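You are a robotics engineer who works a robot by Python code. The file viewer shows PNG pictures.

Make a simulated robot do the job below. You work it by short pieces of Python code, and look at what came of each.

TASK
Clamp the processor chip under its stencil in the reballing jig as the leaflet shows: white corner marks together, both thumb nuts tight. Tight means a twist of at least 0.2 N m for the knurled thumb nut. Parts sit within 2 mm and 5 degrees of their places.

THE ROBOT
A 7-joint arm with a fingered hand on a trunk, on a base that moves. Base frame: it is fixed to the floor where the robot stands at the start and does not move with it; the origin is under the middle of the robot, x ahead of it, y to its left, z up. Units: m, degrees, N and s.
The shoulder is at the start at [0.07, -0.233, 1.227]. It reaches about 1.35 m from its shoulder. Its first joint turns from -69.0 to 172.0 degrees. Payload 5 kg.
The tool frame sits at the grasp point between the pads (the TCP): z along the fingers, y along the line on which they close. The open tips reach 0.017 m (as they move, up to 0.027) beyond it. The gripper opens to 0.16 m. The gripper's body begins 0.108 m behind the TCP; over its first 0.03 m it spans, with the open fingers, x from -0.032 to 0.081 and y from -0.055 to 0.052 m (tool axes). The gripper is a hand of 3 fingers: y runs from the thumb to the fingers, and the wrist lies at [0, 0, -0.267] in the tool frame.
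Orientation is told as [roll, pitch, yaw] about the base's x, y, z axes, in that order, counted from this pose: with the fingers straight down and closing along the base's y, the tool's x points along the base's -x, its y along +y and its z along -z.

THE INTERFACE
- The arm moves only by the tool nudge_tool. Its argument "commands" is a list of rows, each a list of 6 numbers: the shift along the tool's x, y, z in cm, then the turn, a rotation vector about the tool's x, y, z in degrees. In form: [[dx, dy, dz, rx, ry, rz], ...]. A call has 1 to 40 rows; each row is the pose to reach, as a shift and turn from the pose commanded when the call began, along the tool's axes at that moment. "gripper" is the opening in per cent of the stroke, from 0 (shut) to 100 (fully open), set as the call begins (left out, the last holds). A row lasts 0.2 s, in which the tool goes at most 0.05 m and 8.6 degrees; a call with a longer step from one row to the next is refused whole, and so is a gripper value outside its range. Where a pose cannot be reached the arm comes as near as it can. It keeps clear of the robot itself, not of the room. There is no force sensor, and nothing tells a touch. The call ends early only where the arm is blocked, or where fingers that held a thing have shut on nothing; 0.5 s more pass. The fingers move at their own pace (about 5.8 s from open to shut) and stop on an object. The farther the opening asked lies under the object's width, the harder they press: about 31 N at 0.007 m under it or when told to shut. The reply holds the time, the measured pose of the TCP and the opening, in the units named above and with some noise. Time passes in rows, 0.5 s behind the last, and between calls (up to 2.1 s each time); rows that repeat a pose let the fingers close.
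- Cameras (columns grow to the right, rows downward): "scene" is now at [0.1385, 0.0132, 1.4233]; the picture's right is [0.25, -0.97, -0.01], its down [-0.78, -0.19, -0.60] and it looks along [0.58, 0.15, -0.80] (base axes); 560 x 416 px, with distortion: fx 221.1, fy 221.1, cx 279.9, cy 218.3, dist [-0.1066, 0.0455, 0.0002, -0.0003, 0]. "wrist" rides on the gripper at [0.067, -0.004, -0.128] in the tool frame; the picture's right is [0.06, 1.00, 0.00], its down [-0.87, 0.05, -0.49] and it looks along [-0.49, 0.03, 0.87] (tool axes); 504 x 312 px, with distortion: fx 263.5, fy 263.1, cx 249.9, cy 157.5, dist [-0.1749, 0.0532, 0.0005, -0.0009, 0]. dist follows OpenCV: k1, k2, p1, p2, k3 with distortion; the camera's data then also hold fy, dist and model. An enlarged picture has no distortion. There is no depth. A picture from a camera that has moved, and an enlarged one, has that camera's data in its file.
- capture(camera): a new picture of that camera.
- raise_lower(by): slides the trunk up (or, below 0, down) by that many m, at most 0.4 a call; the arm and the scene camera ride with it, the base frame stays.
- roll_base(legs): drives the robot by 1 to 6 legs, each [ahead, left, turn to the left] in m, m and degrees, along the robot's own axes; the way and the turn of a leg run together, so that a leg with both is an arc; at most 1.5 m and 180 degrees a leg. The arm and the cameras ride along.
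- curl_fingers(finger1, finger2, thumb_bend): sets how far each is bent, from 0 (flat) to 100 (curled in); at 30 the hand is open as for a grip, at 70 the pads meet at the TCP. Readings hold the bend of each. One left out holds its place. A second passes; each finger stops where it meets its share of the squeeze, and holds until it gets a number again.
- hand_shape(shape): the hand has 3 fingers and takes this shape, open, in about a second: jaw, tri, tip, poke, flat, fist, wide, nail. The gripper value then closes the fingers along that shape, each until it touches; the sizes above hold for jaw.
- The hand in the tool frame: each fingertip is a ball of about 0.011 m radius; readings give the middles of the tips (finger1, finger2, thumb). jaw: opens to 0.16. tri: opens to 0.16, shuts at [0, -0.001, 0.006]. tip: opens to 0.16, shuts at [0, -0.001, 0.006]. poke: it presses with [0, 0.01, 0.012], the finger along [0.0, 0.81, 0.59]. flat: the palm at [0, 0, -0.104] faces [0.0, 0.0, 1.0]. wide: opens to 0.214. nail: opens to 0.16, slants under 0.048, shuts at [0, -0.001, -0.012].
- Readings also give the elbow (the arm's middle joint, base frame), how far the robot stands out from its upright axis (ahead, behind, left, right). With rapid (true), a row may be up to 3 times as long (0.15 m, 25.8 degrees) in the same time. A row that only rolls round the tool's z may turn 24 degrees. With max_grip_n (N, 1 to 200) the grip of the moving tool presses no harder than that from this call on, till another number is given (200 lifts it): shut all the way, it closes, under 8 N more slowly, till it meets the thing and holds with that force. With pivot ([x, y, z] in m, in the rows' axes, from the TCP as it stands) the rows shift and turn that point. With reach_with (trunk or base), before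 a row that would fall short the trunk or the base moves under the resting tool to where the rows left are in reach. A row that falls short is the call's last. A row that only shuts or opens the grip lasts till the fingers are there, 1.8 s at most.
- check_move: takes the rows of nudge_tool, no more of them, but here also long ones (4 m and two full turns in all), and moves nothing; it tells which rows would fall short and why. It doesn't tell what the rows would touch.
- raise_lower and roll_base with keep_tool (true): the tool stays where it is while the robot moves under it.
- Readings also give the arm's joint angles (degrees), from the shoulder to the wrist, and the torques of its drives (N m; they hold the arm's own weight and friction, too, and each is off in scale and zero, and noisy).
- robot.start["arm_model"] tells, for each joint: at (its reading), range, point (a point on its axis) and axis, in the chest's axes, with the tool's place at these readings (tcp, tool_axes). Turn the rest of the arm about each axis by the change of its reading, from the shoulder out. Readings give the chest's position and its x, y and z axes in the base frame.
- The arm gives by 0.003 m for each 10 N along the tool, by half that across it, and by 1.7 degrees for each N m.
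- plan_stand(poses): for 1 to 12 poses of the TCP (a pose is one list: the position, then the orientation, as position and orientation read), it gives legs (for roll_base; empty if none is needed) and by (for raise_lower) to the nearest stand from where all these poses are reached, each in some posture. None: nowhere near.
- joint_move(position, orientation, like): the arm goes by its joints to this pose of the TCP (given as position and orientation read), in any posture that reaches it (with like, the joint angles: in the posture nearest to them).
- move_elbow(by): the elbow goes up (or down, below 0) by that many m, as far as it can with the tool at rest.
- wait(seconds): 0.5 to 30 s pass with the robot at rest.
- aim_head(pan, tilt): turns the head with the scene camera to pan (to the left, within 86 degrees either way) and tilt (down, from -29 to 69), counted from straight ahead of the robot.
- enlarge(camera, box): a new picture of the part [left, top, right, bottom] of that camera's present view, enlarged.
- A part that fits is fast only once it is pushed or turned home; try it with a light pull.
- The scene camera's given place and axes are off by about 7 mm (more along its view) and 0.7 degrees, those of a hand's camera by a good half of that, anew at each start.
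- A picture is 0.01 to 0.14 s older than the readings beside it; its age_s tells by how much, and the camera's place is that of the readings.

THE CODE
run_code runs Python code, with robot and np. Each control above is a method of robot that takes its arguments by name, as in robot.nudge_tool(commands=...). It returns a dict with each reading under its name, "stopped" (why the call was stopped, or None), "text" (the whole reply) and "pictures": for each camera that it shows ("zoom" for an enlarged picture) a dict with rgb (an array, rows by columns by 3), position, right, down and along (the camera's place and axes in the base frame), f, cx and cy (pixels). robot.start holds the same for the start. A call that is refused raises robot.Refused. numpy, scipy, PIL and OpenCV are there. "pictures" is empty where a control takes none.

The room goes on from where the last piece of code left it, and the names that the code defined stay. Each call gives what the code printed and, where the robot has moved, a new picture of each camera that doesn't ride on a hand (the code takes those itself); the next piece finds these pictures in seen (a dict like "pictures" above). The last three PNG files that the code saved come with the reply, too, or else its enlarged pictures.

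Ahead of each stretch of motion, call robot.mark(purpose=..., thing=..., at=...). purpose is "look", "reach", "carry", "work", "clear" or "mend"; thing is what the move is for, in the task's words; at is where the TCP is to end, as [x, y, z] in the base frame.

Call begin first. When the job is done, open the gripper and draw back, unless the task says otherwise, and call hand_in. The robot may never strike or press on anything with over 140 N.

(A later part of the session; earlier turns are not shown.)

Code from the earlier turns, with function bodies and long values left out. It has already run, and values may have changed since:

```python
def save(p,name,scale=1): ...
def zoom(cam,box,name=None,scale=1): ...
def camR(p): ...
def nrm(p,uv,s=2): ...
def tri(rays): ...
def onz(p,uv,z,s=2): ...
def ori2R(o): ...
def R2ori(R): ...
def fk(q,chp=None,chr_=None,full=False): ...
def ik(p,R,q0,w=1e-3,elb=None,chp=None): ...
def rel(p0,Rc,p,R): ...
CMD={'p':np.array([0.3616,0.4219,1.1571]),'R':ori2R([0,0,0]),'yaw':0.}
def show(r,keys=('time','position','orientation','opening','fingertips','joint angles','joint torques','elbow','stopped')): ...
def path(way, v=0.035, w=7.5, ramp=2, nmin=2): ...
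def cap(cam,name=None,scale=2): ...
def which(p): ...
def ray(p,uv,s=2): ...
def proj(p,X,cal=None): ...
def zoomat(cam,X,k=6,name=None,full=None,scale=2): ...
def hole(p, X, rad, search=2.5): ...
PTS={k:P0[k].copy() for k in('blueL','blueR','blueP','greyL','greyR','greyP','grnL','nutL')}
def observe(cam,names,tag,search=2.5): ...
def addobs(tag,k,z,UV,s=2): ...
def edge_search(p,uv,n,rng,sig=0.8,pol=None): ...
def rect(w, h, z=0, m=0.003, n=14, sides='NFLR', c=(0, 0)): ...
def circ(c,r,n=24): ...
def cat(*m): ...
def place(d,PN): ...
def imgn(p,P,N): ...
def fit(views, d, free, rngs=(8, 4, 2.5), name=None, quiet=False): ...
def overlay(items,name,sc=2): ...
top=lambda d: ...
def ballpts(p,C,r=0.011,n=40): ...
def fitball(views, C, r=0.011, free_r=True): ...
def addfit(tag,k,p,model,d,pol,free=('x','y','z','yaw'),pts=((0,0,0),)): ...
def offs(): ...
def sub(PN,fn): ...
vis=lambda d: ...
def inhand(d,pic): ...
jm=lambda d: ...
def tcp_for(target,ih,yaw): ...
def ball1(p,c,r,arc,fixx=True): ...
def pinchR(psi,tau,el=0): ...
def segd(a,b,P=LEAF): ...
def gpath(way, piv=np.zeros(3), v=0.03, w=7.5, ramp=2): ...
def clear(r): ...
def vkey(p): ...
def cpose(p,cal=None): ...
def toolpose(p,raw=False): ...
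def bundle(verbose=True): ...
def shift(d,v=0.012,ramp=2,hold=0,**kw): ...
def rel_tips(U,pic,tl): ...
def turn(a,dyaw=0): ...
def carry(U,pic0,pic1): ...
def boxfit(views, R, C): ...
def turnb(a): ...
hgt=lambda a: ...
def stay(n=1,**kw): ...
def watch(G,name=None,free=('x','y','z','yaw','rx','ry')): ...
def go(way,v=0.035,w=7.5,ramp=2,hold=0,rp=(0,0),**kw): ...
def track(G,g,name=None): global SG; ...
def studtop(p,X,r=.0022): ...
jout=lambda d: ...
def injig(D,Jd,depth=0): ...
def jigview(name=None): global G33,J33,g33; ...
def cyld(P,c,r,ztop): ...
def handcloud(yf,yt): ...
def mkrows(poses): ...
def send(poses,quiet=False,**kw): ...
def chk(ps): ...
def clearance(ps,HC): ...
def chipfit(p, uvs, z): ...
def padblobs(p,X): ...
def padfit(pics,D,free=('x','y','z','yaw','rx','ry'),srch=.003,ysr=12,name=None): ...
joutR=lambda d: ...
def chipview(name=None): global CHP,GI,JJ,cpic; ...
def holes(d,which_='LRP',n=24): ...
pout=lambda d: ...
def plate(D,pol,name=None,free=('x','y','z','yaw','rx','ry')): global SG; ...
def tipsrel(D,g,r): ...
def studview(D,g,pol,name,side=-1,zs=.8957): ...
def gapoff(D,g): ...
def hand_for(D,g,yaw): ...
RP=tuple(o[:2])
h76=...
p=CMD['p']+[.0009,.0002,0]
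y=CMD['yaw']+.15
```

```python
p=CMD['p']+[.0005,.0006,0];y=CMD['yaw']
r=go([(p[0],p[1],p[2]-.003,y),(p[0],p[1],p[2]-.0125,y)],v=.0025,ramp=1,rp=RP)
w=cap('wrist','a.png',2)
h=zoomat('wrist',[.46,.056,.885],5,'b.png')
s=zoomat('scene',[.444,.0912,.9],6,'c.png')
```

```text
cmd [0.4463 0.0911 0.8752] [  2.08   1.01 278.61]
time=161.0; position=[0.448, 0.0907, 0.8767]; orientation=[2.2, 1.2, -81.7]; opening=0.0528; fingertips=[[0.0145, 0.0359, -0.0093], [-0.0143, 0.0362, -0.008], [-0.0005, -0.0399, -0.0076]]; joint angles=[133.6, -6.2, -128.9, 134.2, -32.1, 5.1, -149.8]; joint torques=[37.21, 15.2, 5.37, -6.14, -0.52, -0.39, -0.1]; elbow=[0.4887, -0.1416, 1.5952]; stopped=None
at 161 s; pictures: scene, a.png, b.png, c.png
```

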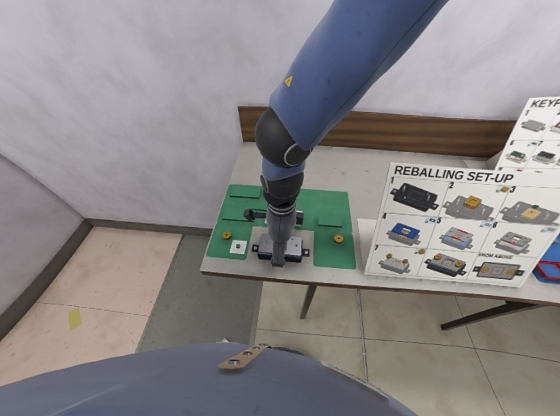

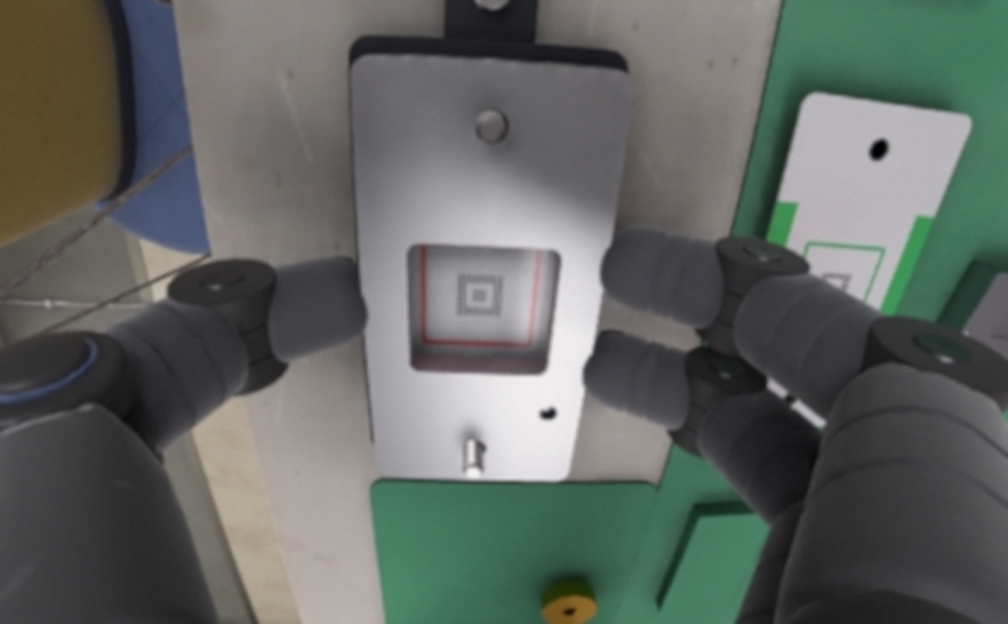

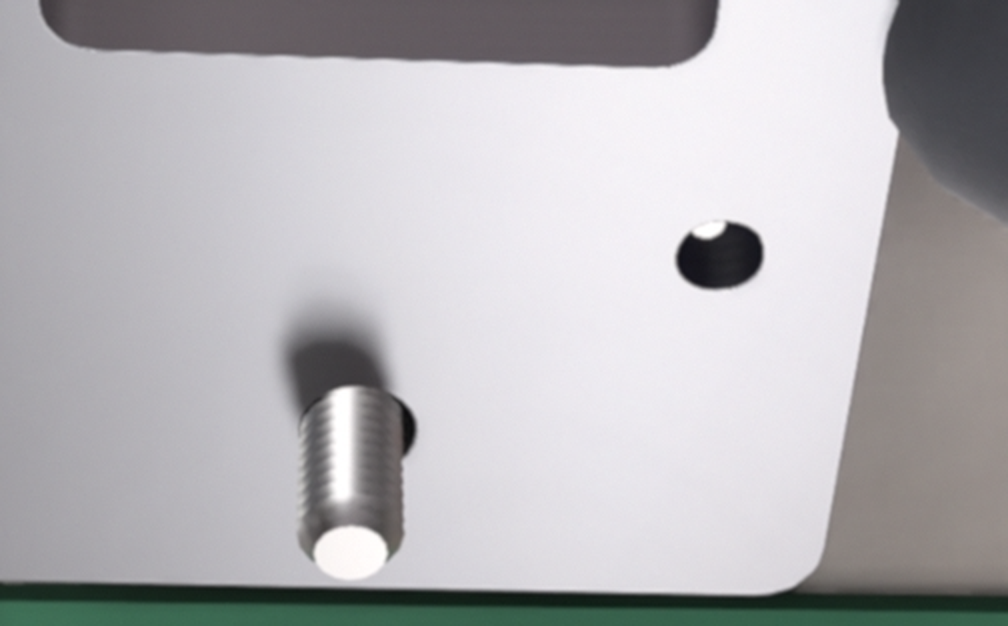

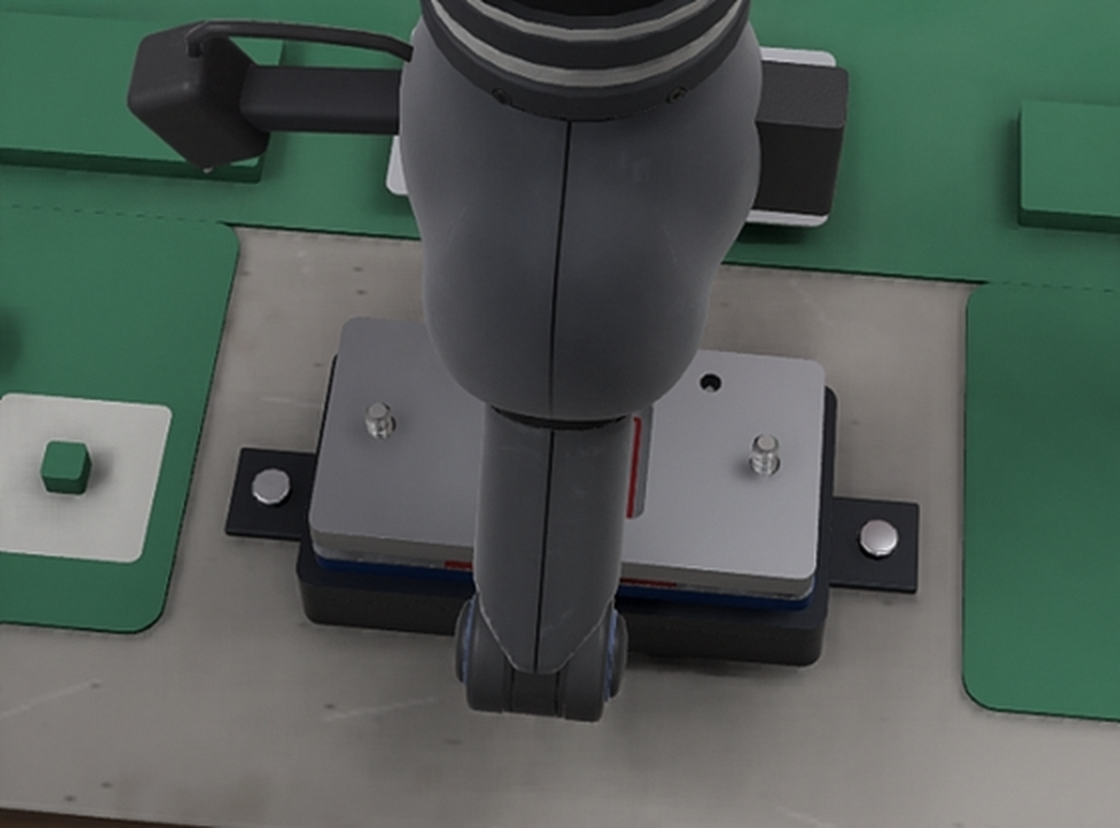

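```python
a=zoomat('scene',PTS['nutL'],12,'a.png')
b=zoomat('scene',PTS['nutR'],12,'b.png')
c=zoom('scene',[370,245,480,285],'c.png',2)
```

```text
at 161 s; pictures: a.png, b.png, c.png
```

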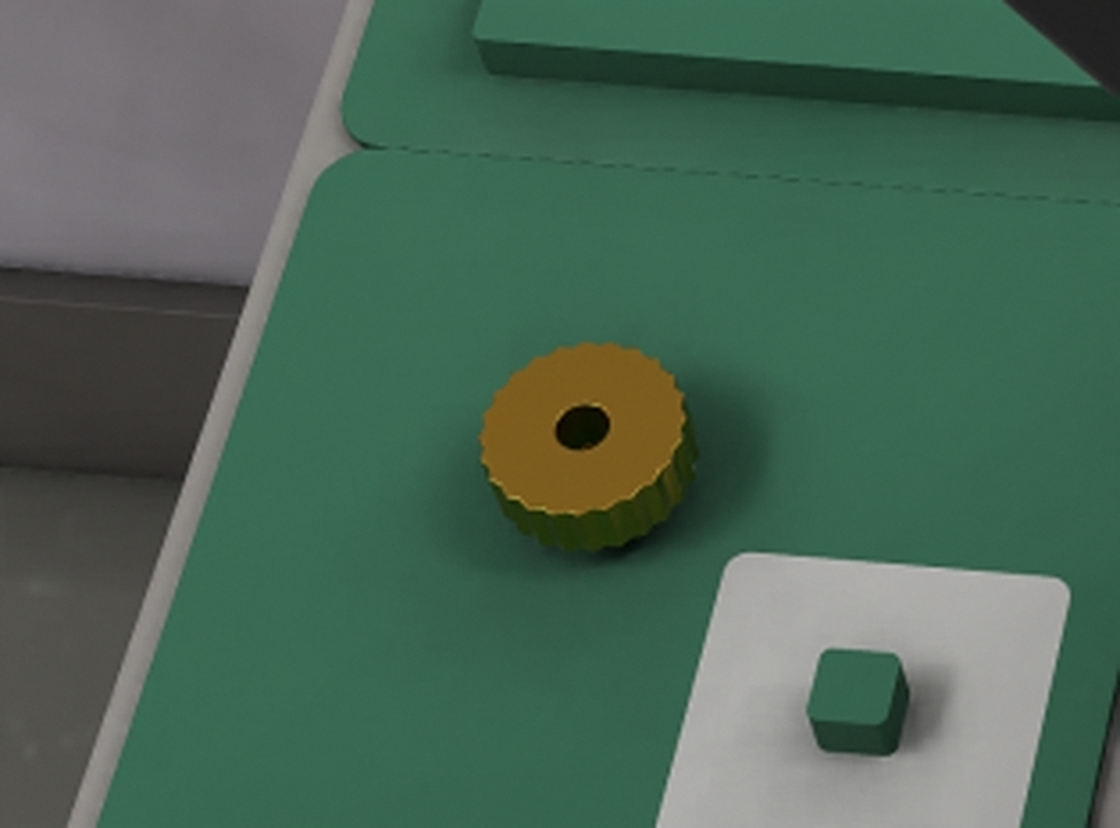

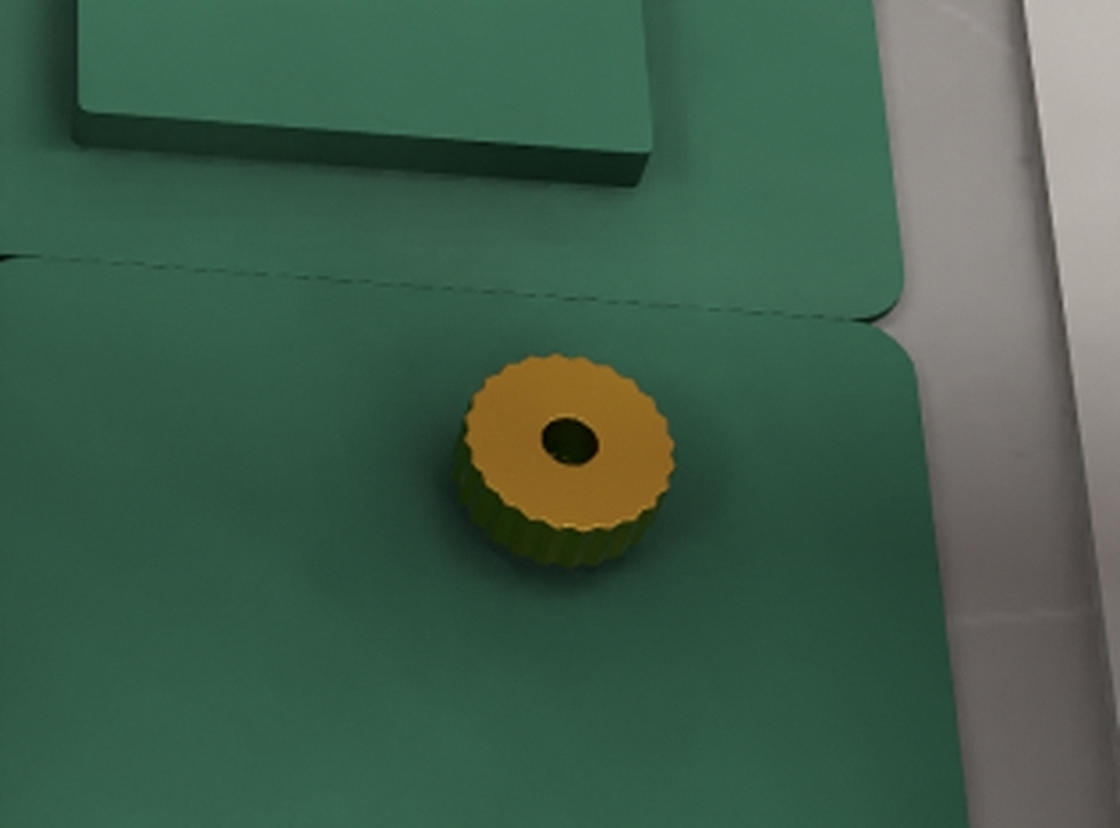

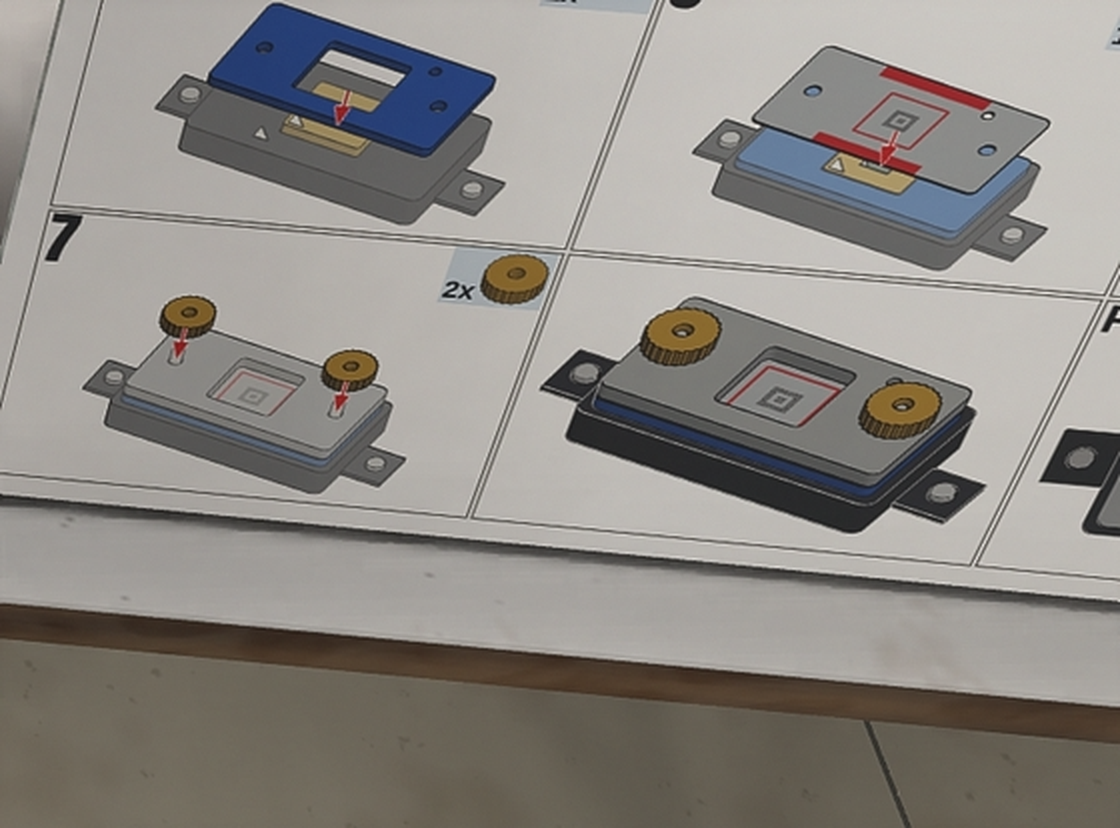

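```python
nR0=zoomat('wrist',PTS['nutR'],8,'b.png')
r=shift([-.0004,0,-.002],v=.002,ramp=0)
robot.mark(purpose='clear',thing='top frame',at=[0.446,0.1,0.92])
p=CMD['p'].copy();o=[*CMD['rp'],CMD['yaw']]
ps=[(p,o),(p+[0,0,.0015],o),(p+[0,0,.0045],o),(p+[0,0,.009],o),(p+[0,0,.017],o),(p+[0,.001,.029],o),(p+[0,.004,.040],o),(p+[0,.009,.047],o)]
r=send(ps,gripper=40)
w=cap('wrist','a.png',2)
s=zoomat('scene',[.444,.0912,.88],7,'c.png')
```

```text
cmd [0.4459 0.0911 0.8732] [  2.08   1.01 278.61]
time=161.7; position=[0.4452, 0.0912, 0.8745]; orientation=[2.1, 1.1, -81.6]; opening=0.0528; fingertips=[[0.0145, 0.0359, -0.0093], [-0.0143, 0.0362, -0.008], [-0.0005, -0.0399, -0.0076]]; joint angles=[133.3, -6.4, -128.9, 134.2, -32.2, 4.9, -149.7]; joint torques=[36.81, 14.61, 5.19, -6.06, -0.51, -0.26, -0.19]; elbow=[0.4918, -0.1423, 1.5903]; stopped=None
cmd [0.4459 0.1001 0.9202] [  2.08   1.01 278.61]
time=164.6; position=[0.4478, 0.0998, 0.9203]; orientation=[2.1, 0.8, -81.4]; opening=0.0635; fingertips=[[0.0144, 0.0429, 0.0003], [-0.0151, 0.0432, 0.0001], [0.0002, -0.044, -0.0008]]; joint angles=[137.9, -4.7, -125.6, 134.1, -32.6, 10.6, -149.2]; joint torques=[35.08, 15.67, 5.91, -7.23, -0.38, -0.12, -0.1]; elbow=[0.4574, -0.1544, 1.6246]; stopped=None
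at 165 s; pictures: scene, b.png, a.png, c.png
```

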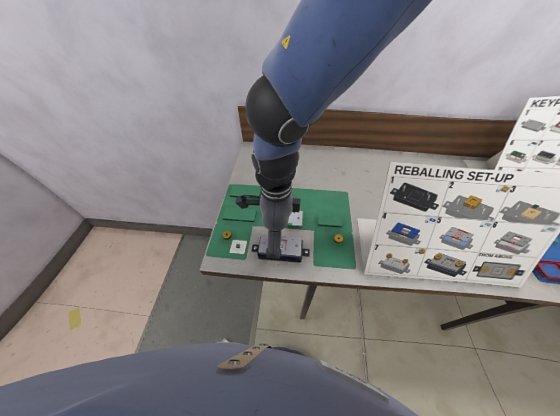

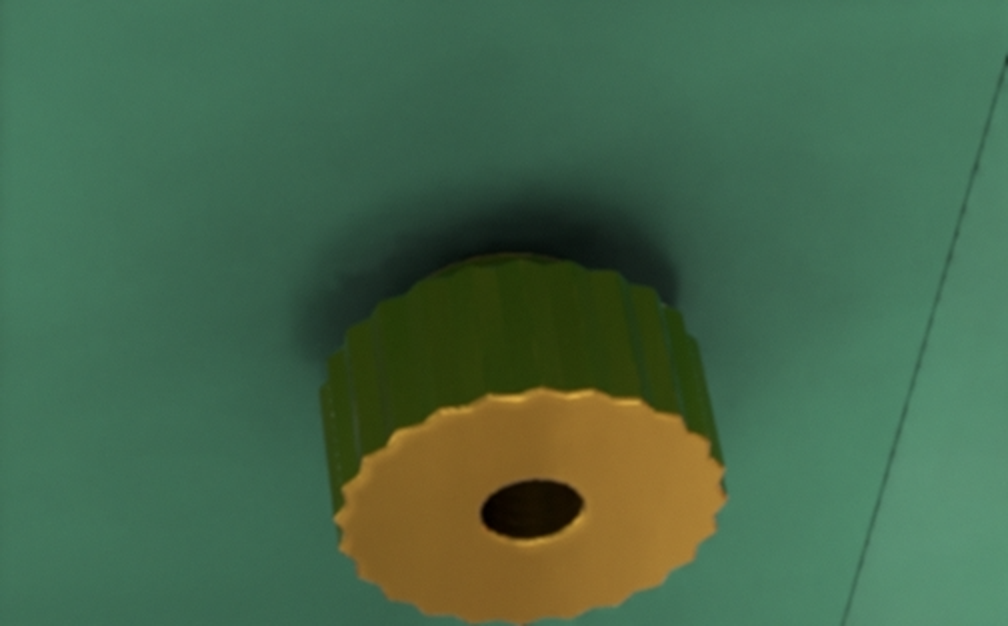

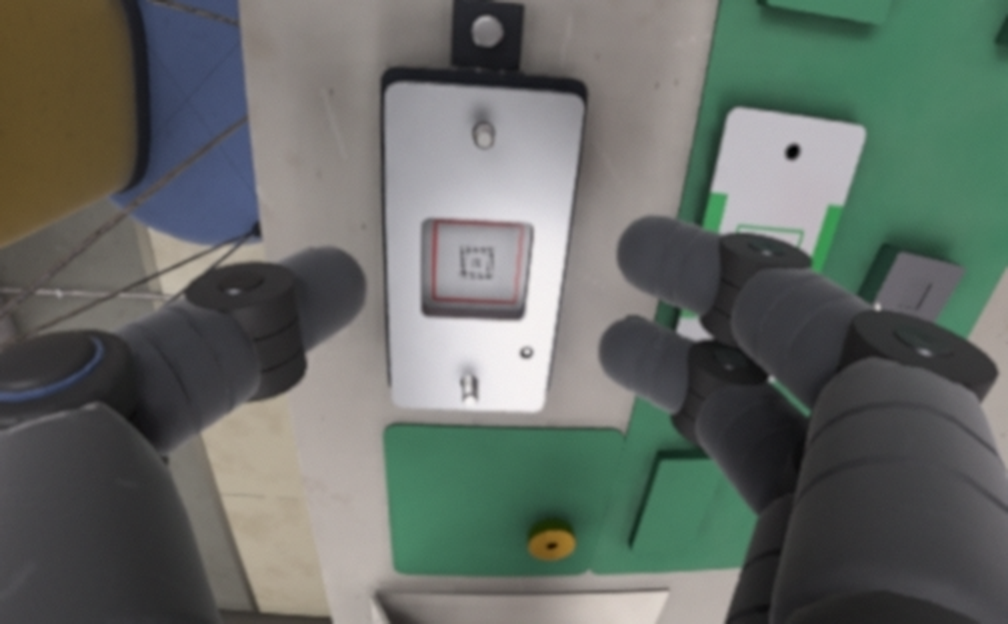

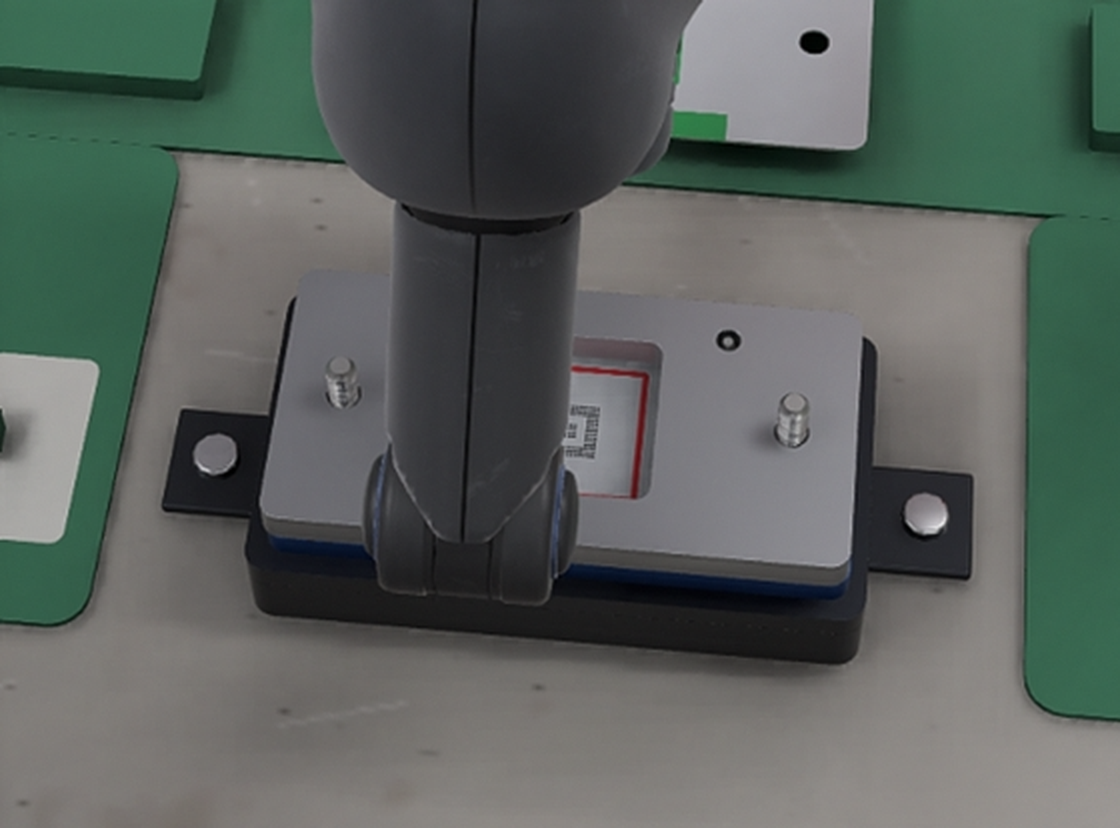

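```python
YN=283.
t=tcp_for([*PTS['nutL'][:2],.8695],np.array([0,.002,0]),YN);print(t)
robot.mark(purpose='reach',thing='thumb nut (left)',at=[float(t[0]),float(t[1]),0.8493])
r=go([(.4475,.18,.917,281),(t[0],t[1]-.008,.892,YN),(*t,YN)],v=.03,gripper=21,max_grip_n=8)
w=cap('wrist','a.png',2)
n1=zoomat('wrist',PTS['nutL'],3,'b.png')
hc=hole(n1,PTS['nutL'],.0034);print(hc)
X=onz(n1,hc,.8644,1);p9,R9=toolpose(n1);print(X,'in hand',((X-p9)@R9*1e3).round(1));offs()
```

```text
[0.4479 0.2585 0.8695]
cmd [0.4479 0.2585 0.8695] [  0.   0. 283.]
time=167.5; position=[0.4485, 0.2562, 0.8699]; orientation=[0.3, 0.1, -77.2]; opening=0.0345; fingertips=[[0.0146, 0.0273, -0.0125], [-0.0157, 0.0265, -0.0122], [0.0001, -0.0297, -0.0128]]; joint angles=[128.2, -16.9, -119.5, 117.1, -38.9, 15.7, -151.3]; joint torques=[36.02, 21.34, 7.97, -8.3, -0.37, -0.14, -0.19]; elbow=[0.4964, -0.0399, 1.5386]; stopped=None
[264.0099 162.2955]
[0.4514 0.2589 0.8644] in hand [2.1 2.8 4.4]
actual [0.4492 0.2562 0.8688] [  0.33   0.12 -77.13] cmd-actual mm [-1.3  2.3  0.7] 0.13
at 168 s; pictures: scene, a.png, b.png
```

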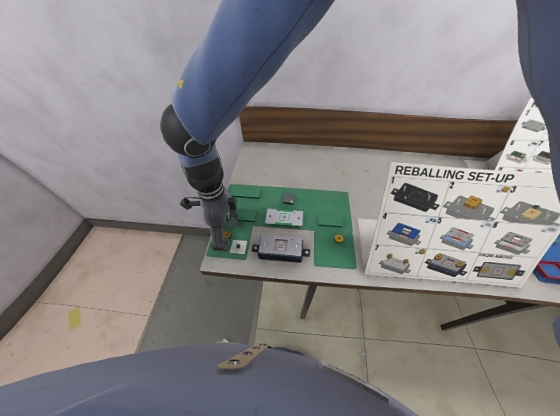

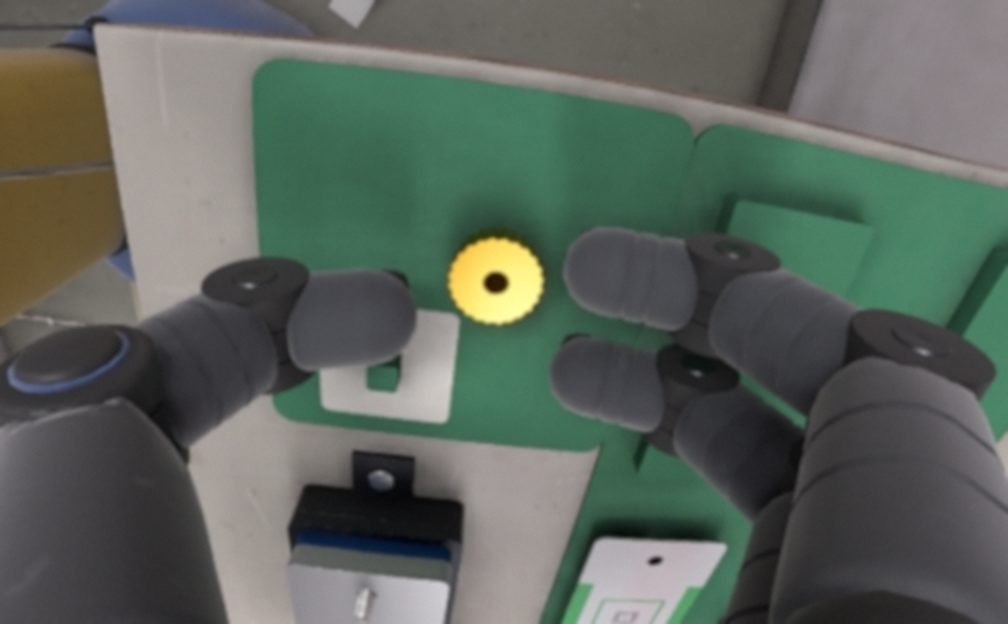

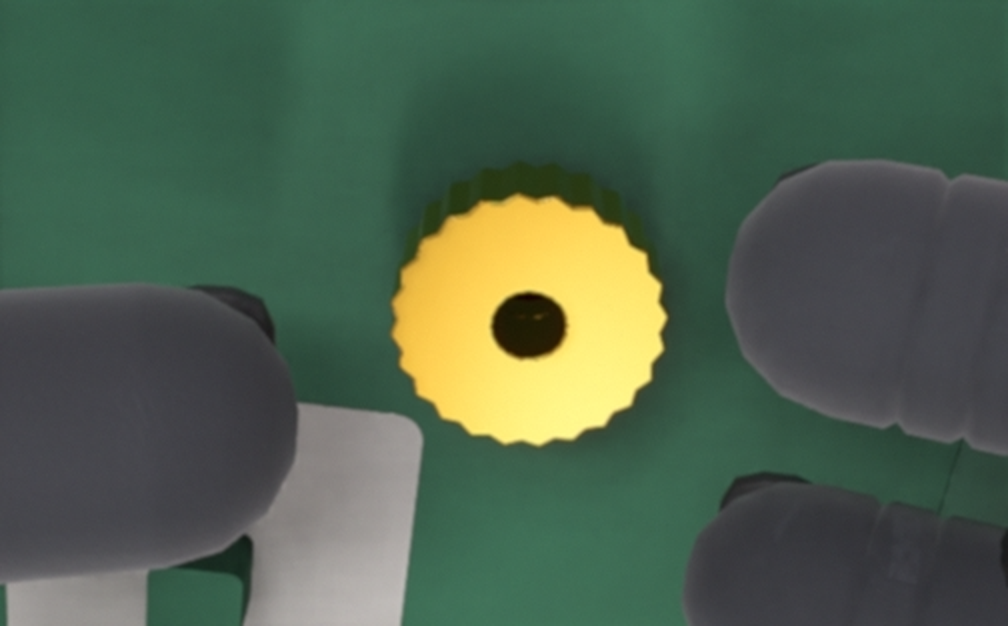

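```python
d=CMD['R']@[.0020,.0006,0];d[2]=.8495-CMD['p'][2]
r=shift(d,v=.007,ramp=1)
def nutview(z,name='b.png',X0=None,k=3):
    w=cap('wrist');p9,R9=toolpose(w)
    X0=np.array([*(p9+R9@[0,.002,-.014])[:2],z]) if X0 is None else X0
    n=zoomat('wrist',X0,k,name,full=w);hc=hole(n,X0,.0034)
    if hc is None: print('no hole');return n,None,None
    X=onz(n,hc,z,1);p9,R9=toolpose(n);ih=(X-p9)@R9;print('nut',X,'in hand',(ih*1e3).round(1),'tool',p9);return n,X,ih
n2,X,ih=nutview(.8644);w=cap('wrist','a.png',2)
```

```text
cmd [0.448  0.2606 0.8495] [  0.   0. 283.]
time=168.8; position=[0.4486, 0.2593, 0.8506]; orientation=[0.3, 0.1, -77.2]; opening=0.0345; fingertips=[[0.0146, 0.0273, -0.0125], [-0.0157, 0.0265, -0.0122], [0.0001, -0.0297, -0.0128]]; joint angles=[123.9, -16.7, -118.6, 116.2, -42.7, 13.5, -152.6]; joint torques=[37.38, 19.16, 8.63, -7.36, -0.36, -0.13, -0.16]; elbow=[0.5206, -0.0371, 1.507]; stopped=None
nut [0.4499 0.2606 0.8644] in hand [ -0.1   2.3 -15.3] tool [0.4477 0.2602 0.8491]
at 169 s; pictures: scene, b.png, a.png
```

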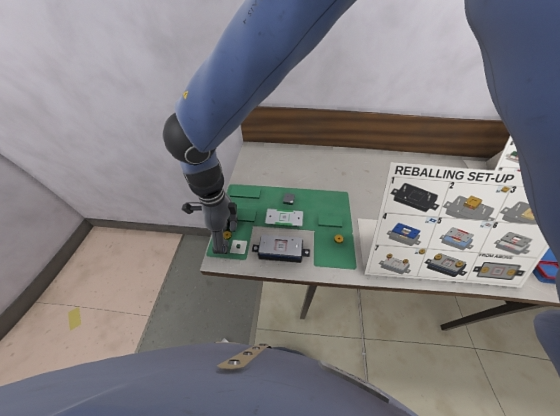

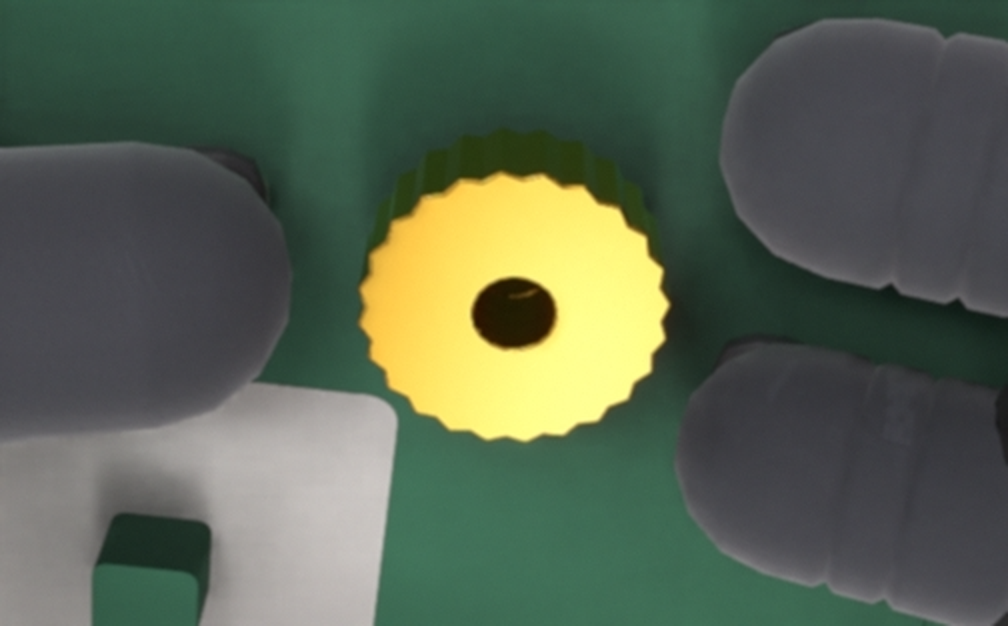

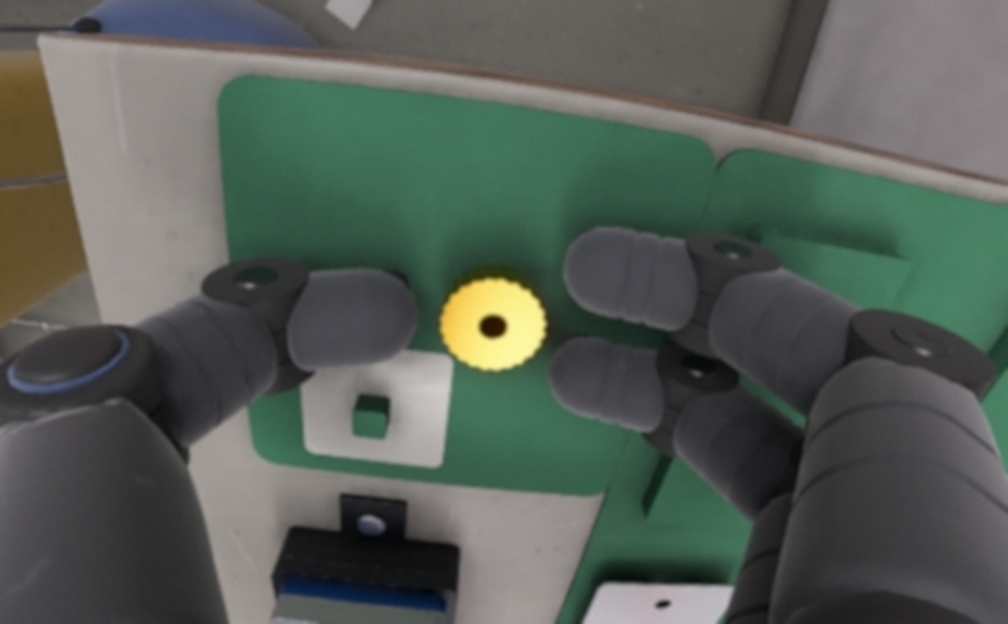

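```python
p=CMD['p']+[0,0,-.0007];o=[0,0,YN]
r=send([(p,o)]*5,gripper=0,max_grip_n=8)
n3,X,ih=nutview(.8644);w=cap('wrist','a.png',2)
```

```text
cmd [0.448  0.2606 0.8488] [  0.   0. 283.]
time=170.9; position=[0.4491, 0.2587, 0.8506]; orientation=[0.3, 0.1, -77.2]; opening=0.0151; fingertips=[[0.0156, 0.0154, -0.0123], [-0.0151, 0.0162, -0.0114], [-0.0003, -0.021, -0.0137]]; joint angles=[123.9, -16.7, -118.7, 116.2, -42.7, 13.4, -152.6]; joint torques=[38.17, 18.65, 8.94, -7.79, -0.41, -0.13, -0.1]; elbow=[0.5206, -0.0371, 1.507]; stopped=None
nut [0.4513 0.2598 0.8644] in hand [  0.6   1.7 -15.7] tool [0.4498 0.2589 0.8487]
at 171 s; pictures: scene, b.png, a.png
```

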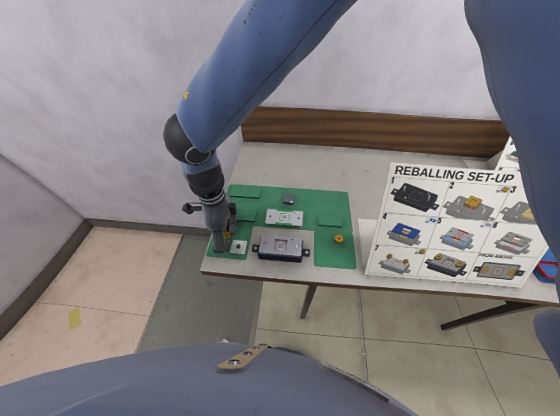

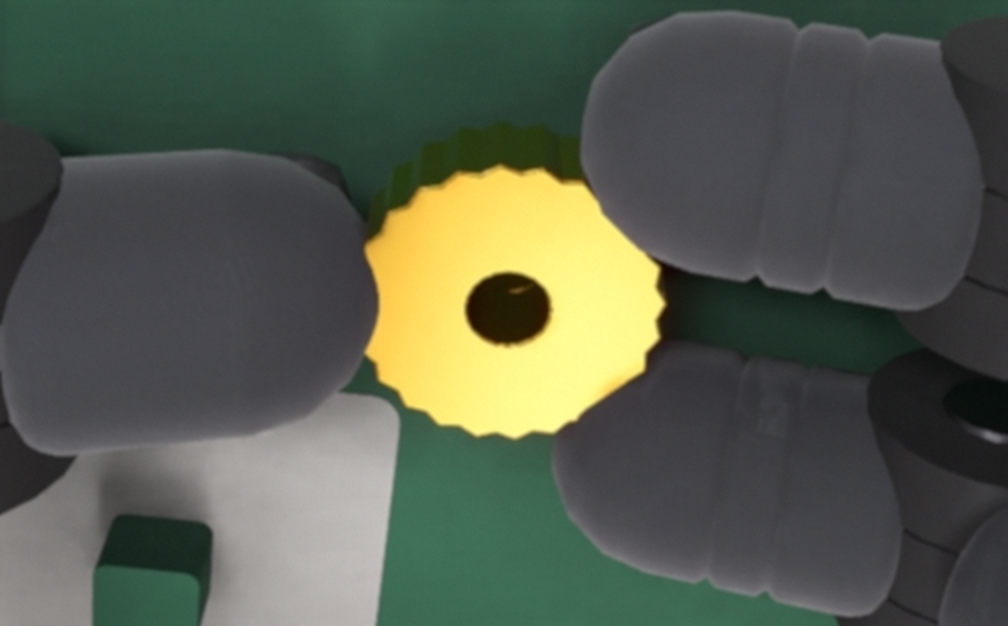

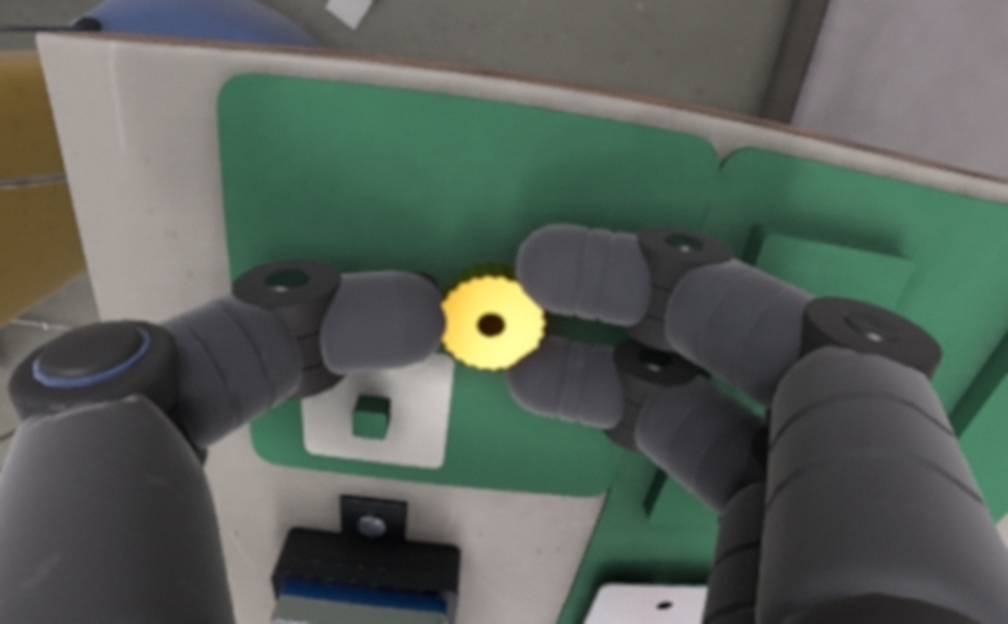

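```python
IH=np.array([.0004,.0017,-.0153])
def nutih(name='b.png',k=3):
    n=zoom('wrist',[162,110,330,214],name,2);p9,R9=toolpose(n);hc=hole(n,p9+R9@IH,.0034)
    if hc is None: print('no hole');return n,None
    o,d=ray(n,hc,1);o=(o-p9)@R9;d=d@R9;ih=o+d*(IH[2]-o[2])/d[2];print('nut in hand',(ih*1e3).round(2),'px',hc);return n,ih
n4,ih0=nutih()
t=tcp_for([*PTS['studL'][:2],.8956+.0131+.008],IH,YN)
robot.mark(purpose='carry',thing='thumb nut (left)',at=[float(t[0]),float(t[1]),0.89])
r=shift([0,0,.016],v=.008,ramp=1)
n5,ih1=nutih()
if ih1 is not None and np.linalg.norm(ih1-ih0)<.0008:
    r=go([(.445,.235,.892,YN),(t[0]+.002,t[1]+.03,t[2]+.004,YN),(*t,YN)],v=.025)
    n6,ih2=nutih()
w=cap('wrist','a.png',2);s=zoomat('scene',PTS['studL'],9,'c.png')
```

```text
nut in hand [  0.33   1.75 -15.3 ] px [250.3084 157.0538]
cmd [0.448  0.2606 0.8648] [  0.   0. 283.]
time=172.0; position=[0.4489, 0.2591, 0.866]; orientation=[0.3, 0.1, -77.2]; opening=0.0151; fingertips=[[0.0156, 0.0154, -0.0123], [-0.0151, 0.0162, -0.0114], [-0.0003, -0.021, -0.0137]]; joint angles=[125.0, -15.9, -117.6, 116.5, -43.1, 14.7, -152.6]; joint torques=[37.17, 19.52, 8.95, -8.51, -0.41, -0.06, -0.17]; elbow=[0.5141, -0.0485, 1.5192]; stopped=None
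nut in hand [  0.41   1.74 -15.3 ] px [250.2862 156.63  ]
cmd [0.4359 0.1348 0.9014] [  0.   0. 283.]
time=174.7; position=[0.4358, 0.1339, 0.901]; orientation=[0.0, -0.1, -77.1]; opening=0.0151; fingertips=[[0.0156, 0.0154, -0.0123], [-0.0151, 0.0162, -0.0114], [-0.0003, -0.021, -0.0137]]; joint angles=[128.9, -4.6, -118.7, 130.3, -43.0, 11.9, -153.2]; joint torques=[37.35, 13.19, 8.45, -7.26, -0.49, -0.13, -0.08]; elbow=[0.5163, -0.1546, 1.562]; stopped=None
nut in hand [  0.42   1.77 -15.3 ] px [250.4159 156.6087]
at 175 s; pictures: scene, b.png, a.png, c.png
```

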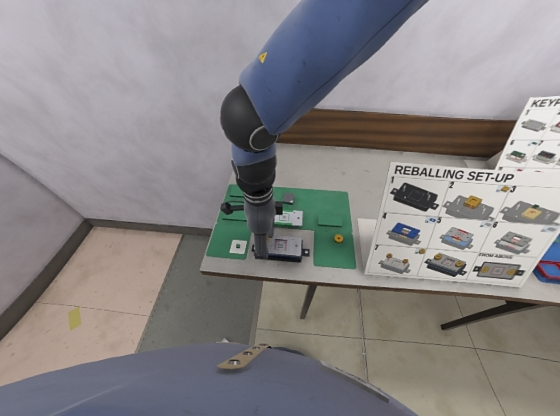

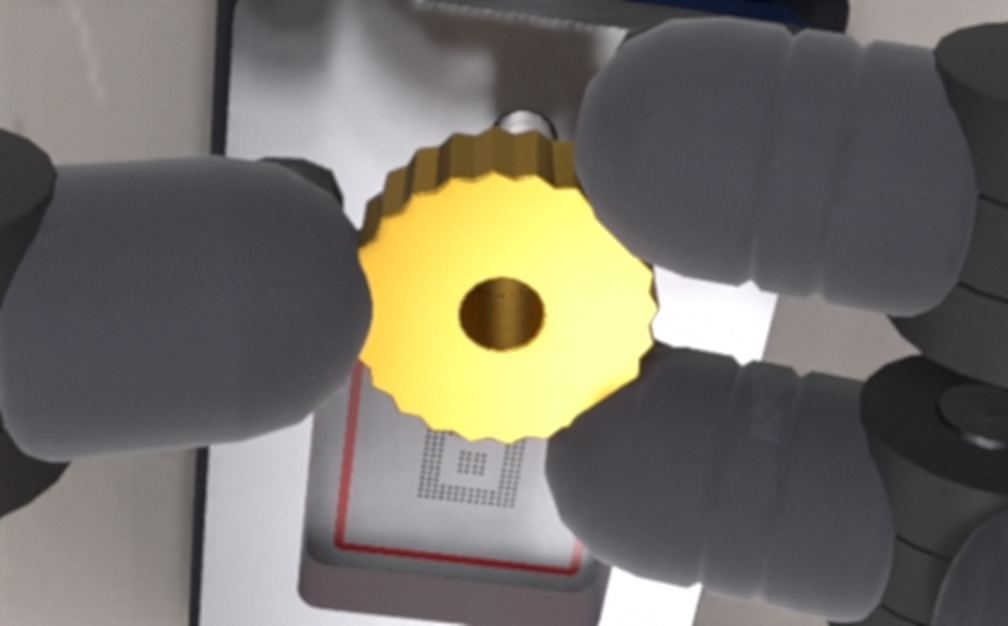

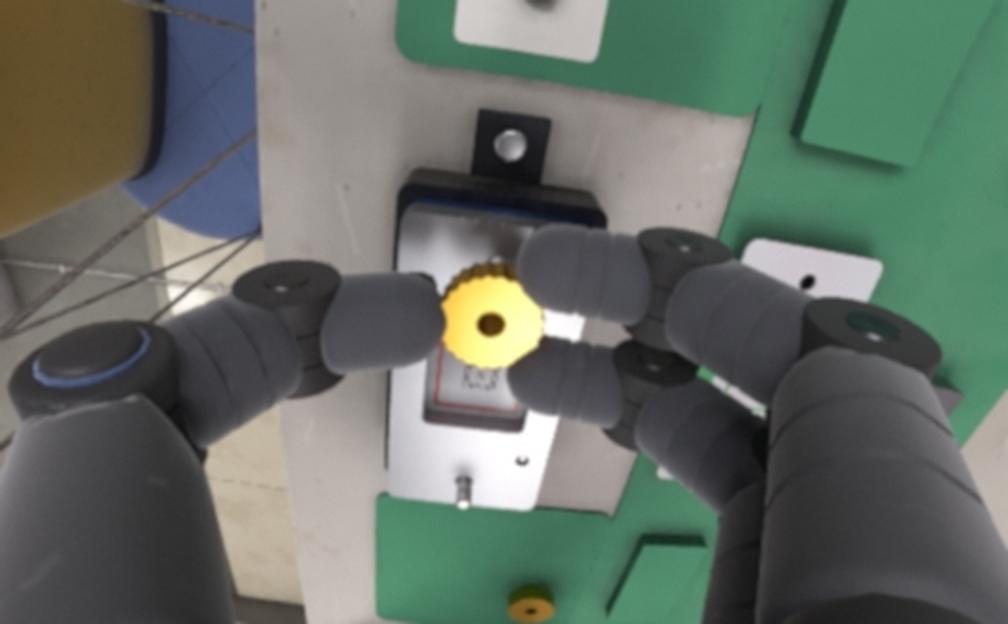

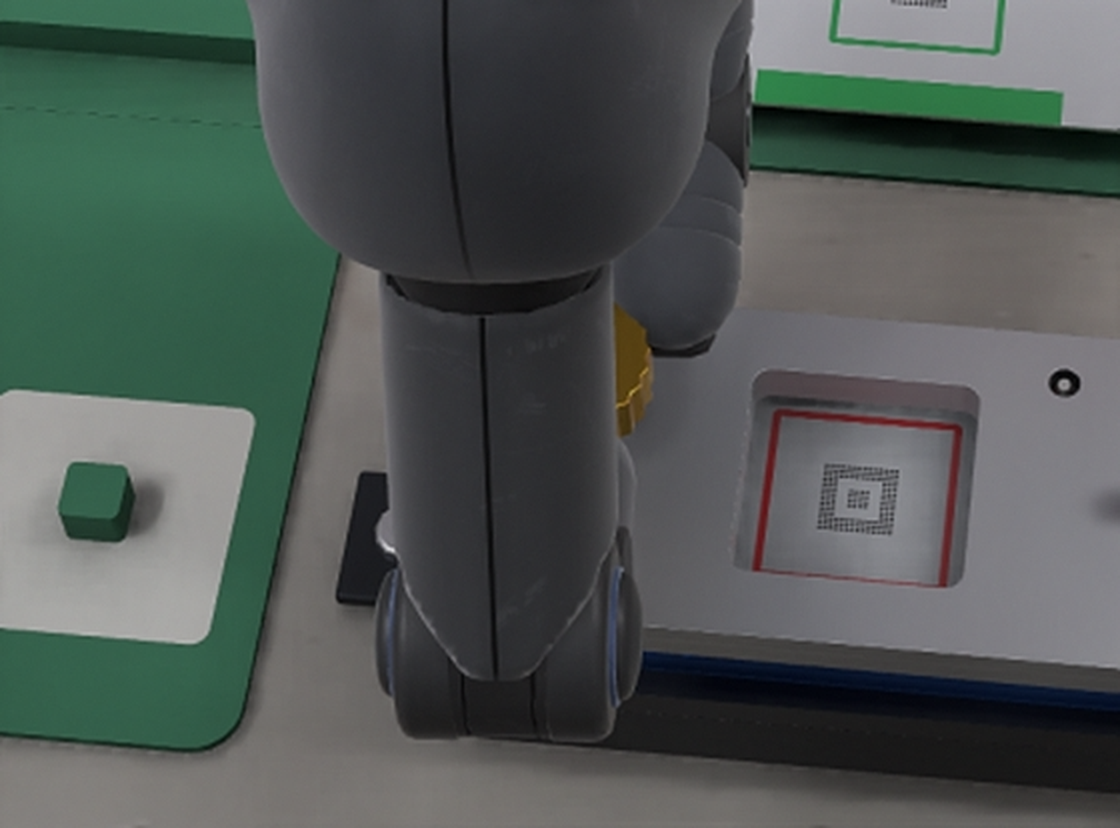

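```python
def footview(ih,name='b.png'):
    ps=[toolpose(cap('wrist')) for _ in range(4)];print('tool',np.array([p for p,_ in ps]))
    n=zoom('wrist',[206,112,290,164]);p9,R9=toolpose(n);X=p9+R9@(ih+[0,0,.013]);F=np.array([X[0],X[1],.8843]);print('nut bottom',X)
    overlay([(n,circ(F,.003,16)[0]),(n,[F])],name);print('F px2',2*proj(n,F)+.5,'per mm x,y',2*(proj(n,F+[.001,0,0])-proj(n,F)),2*(proj(n,F+[0,.001,0])-proj(n,F)))
    return n,F
f1,F=footview(ih2)
```

```text
tool [[0.4357 0.1326 0.9004]
 [0.4357 0.1326 0.9004]
 [0.4357 0.1326 0.9004]
 [0.4357 0.1326 0.9004]]
nut bottom [0.4373 0.1334 0.9027]
F px2 [481.2419 278.863 ] per mm x,y [19.6379  5.3224] [  5.7366 -17.9542]
at 175 s; pictures: b.png
```

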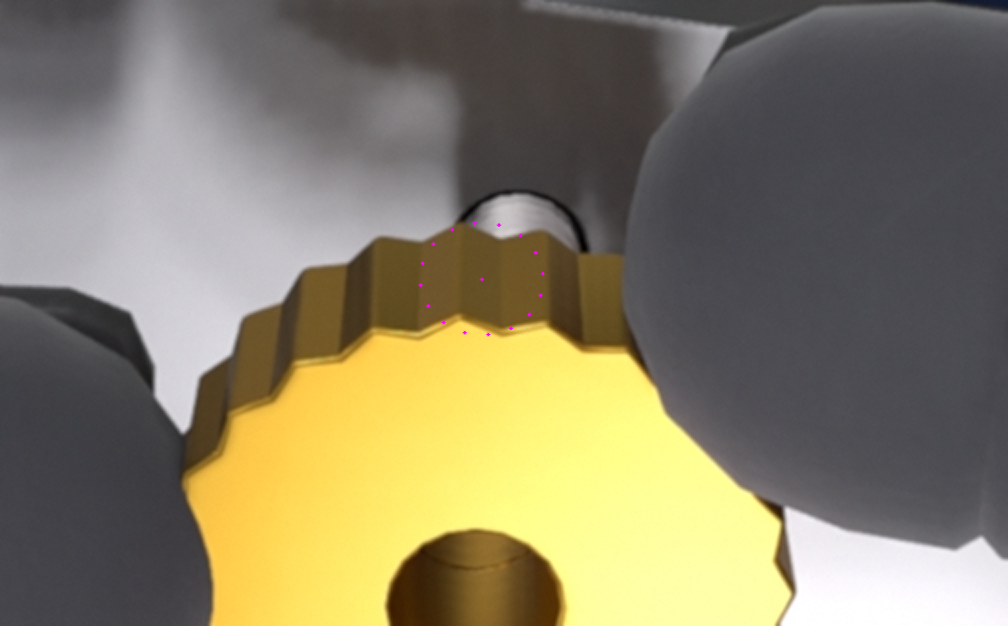

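```python
S=onz(f1,(519,252),.8843);print('stud in this picture',S)
def inv(p): q=dict(p);q['rgb']=255-p['rgb'];return q
w=cap('wrist');BL=onz(w,(510,146),.855);print(BL)
def feats(Xs,name=None):
    w=cap('wrist');out=[];it=[]
    for X,rad,bright in Xs:
        z=zoomat('wrist',X,8,full=w)
        c=None if z is None else hole(inv(z) if bright else z,X,rad)
        out.append(None if c is None else (z,c))
        if c is not None: it.append((z,[onz(z,c,X[2],1)]))
    if name and it: overlay(it,name,1)
    return out
FS=[(BL,.0045,True),(np.array([.4687,.0635,.8843]),.0027,False),(PTS['studR'],.002,True)]
fa=feats(FS,'a.png');REF=[None if f is None else onz(f[0],f[1],X[2],1) for f,(X,_,_) in zip(fa,FS)];print(REF)
```

```text
stud in this picture [0.4386 0.1353 0.8843]
[0.4339 0.1637 0.855 ]
[array([0.4342, 0.1639, 0.855 ]), array([0.4693, 0.0628, 0.8843]), array([0.4518, 0.0464, 0.8956])]
at 175 s; pictures: a.png
```

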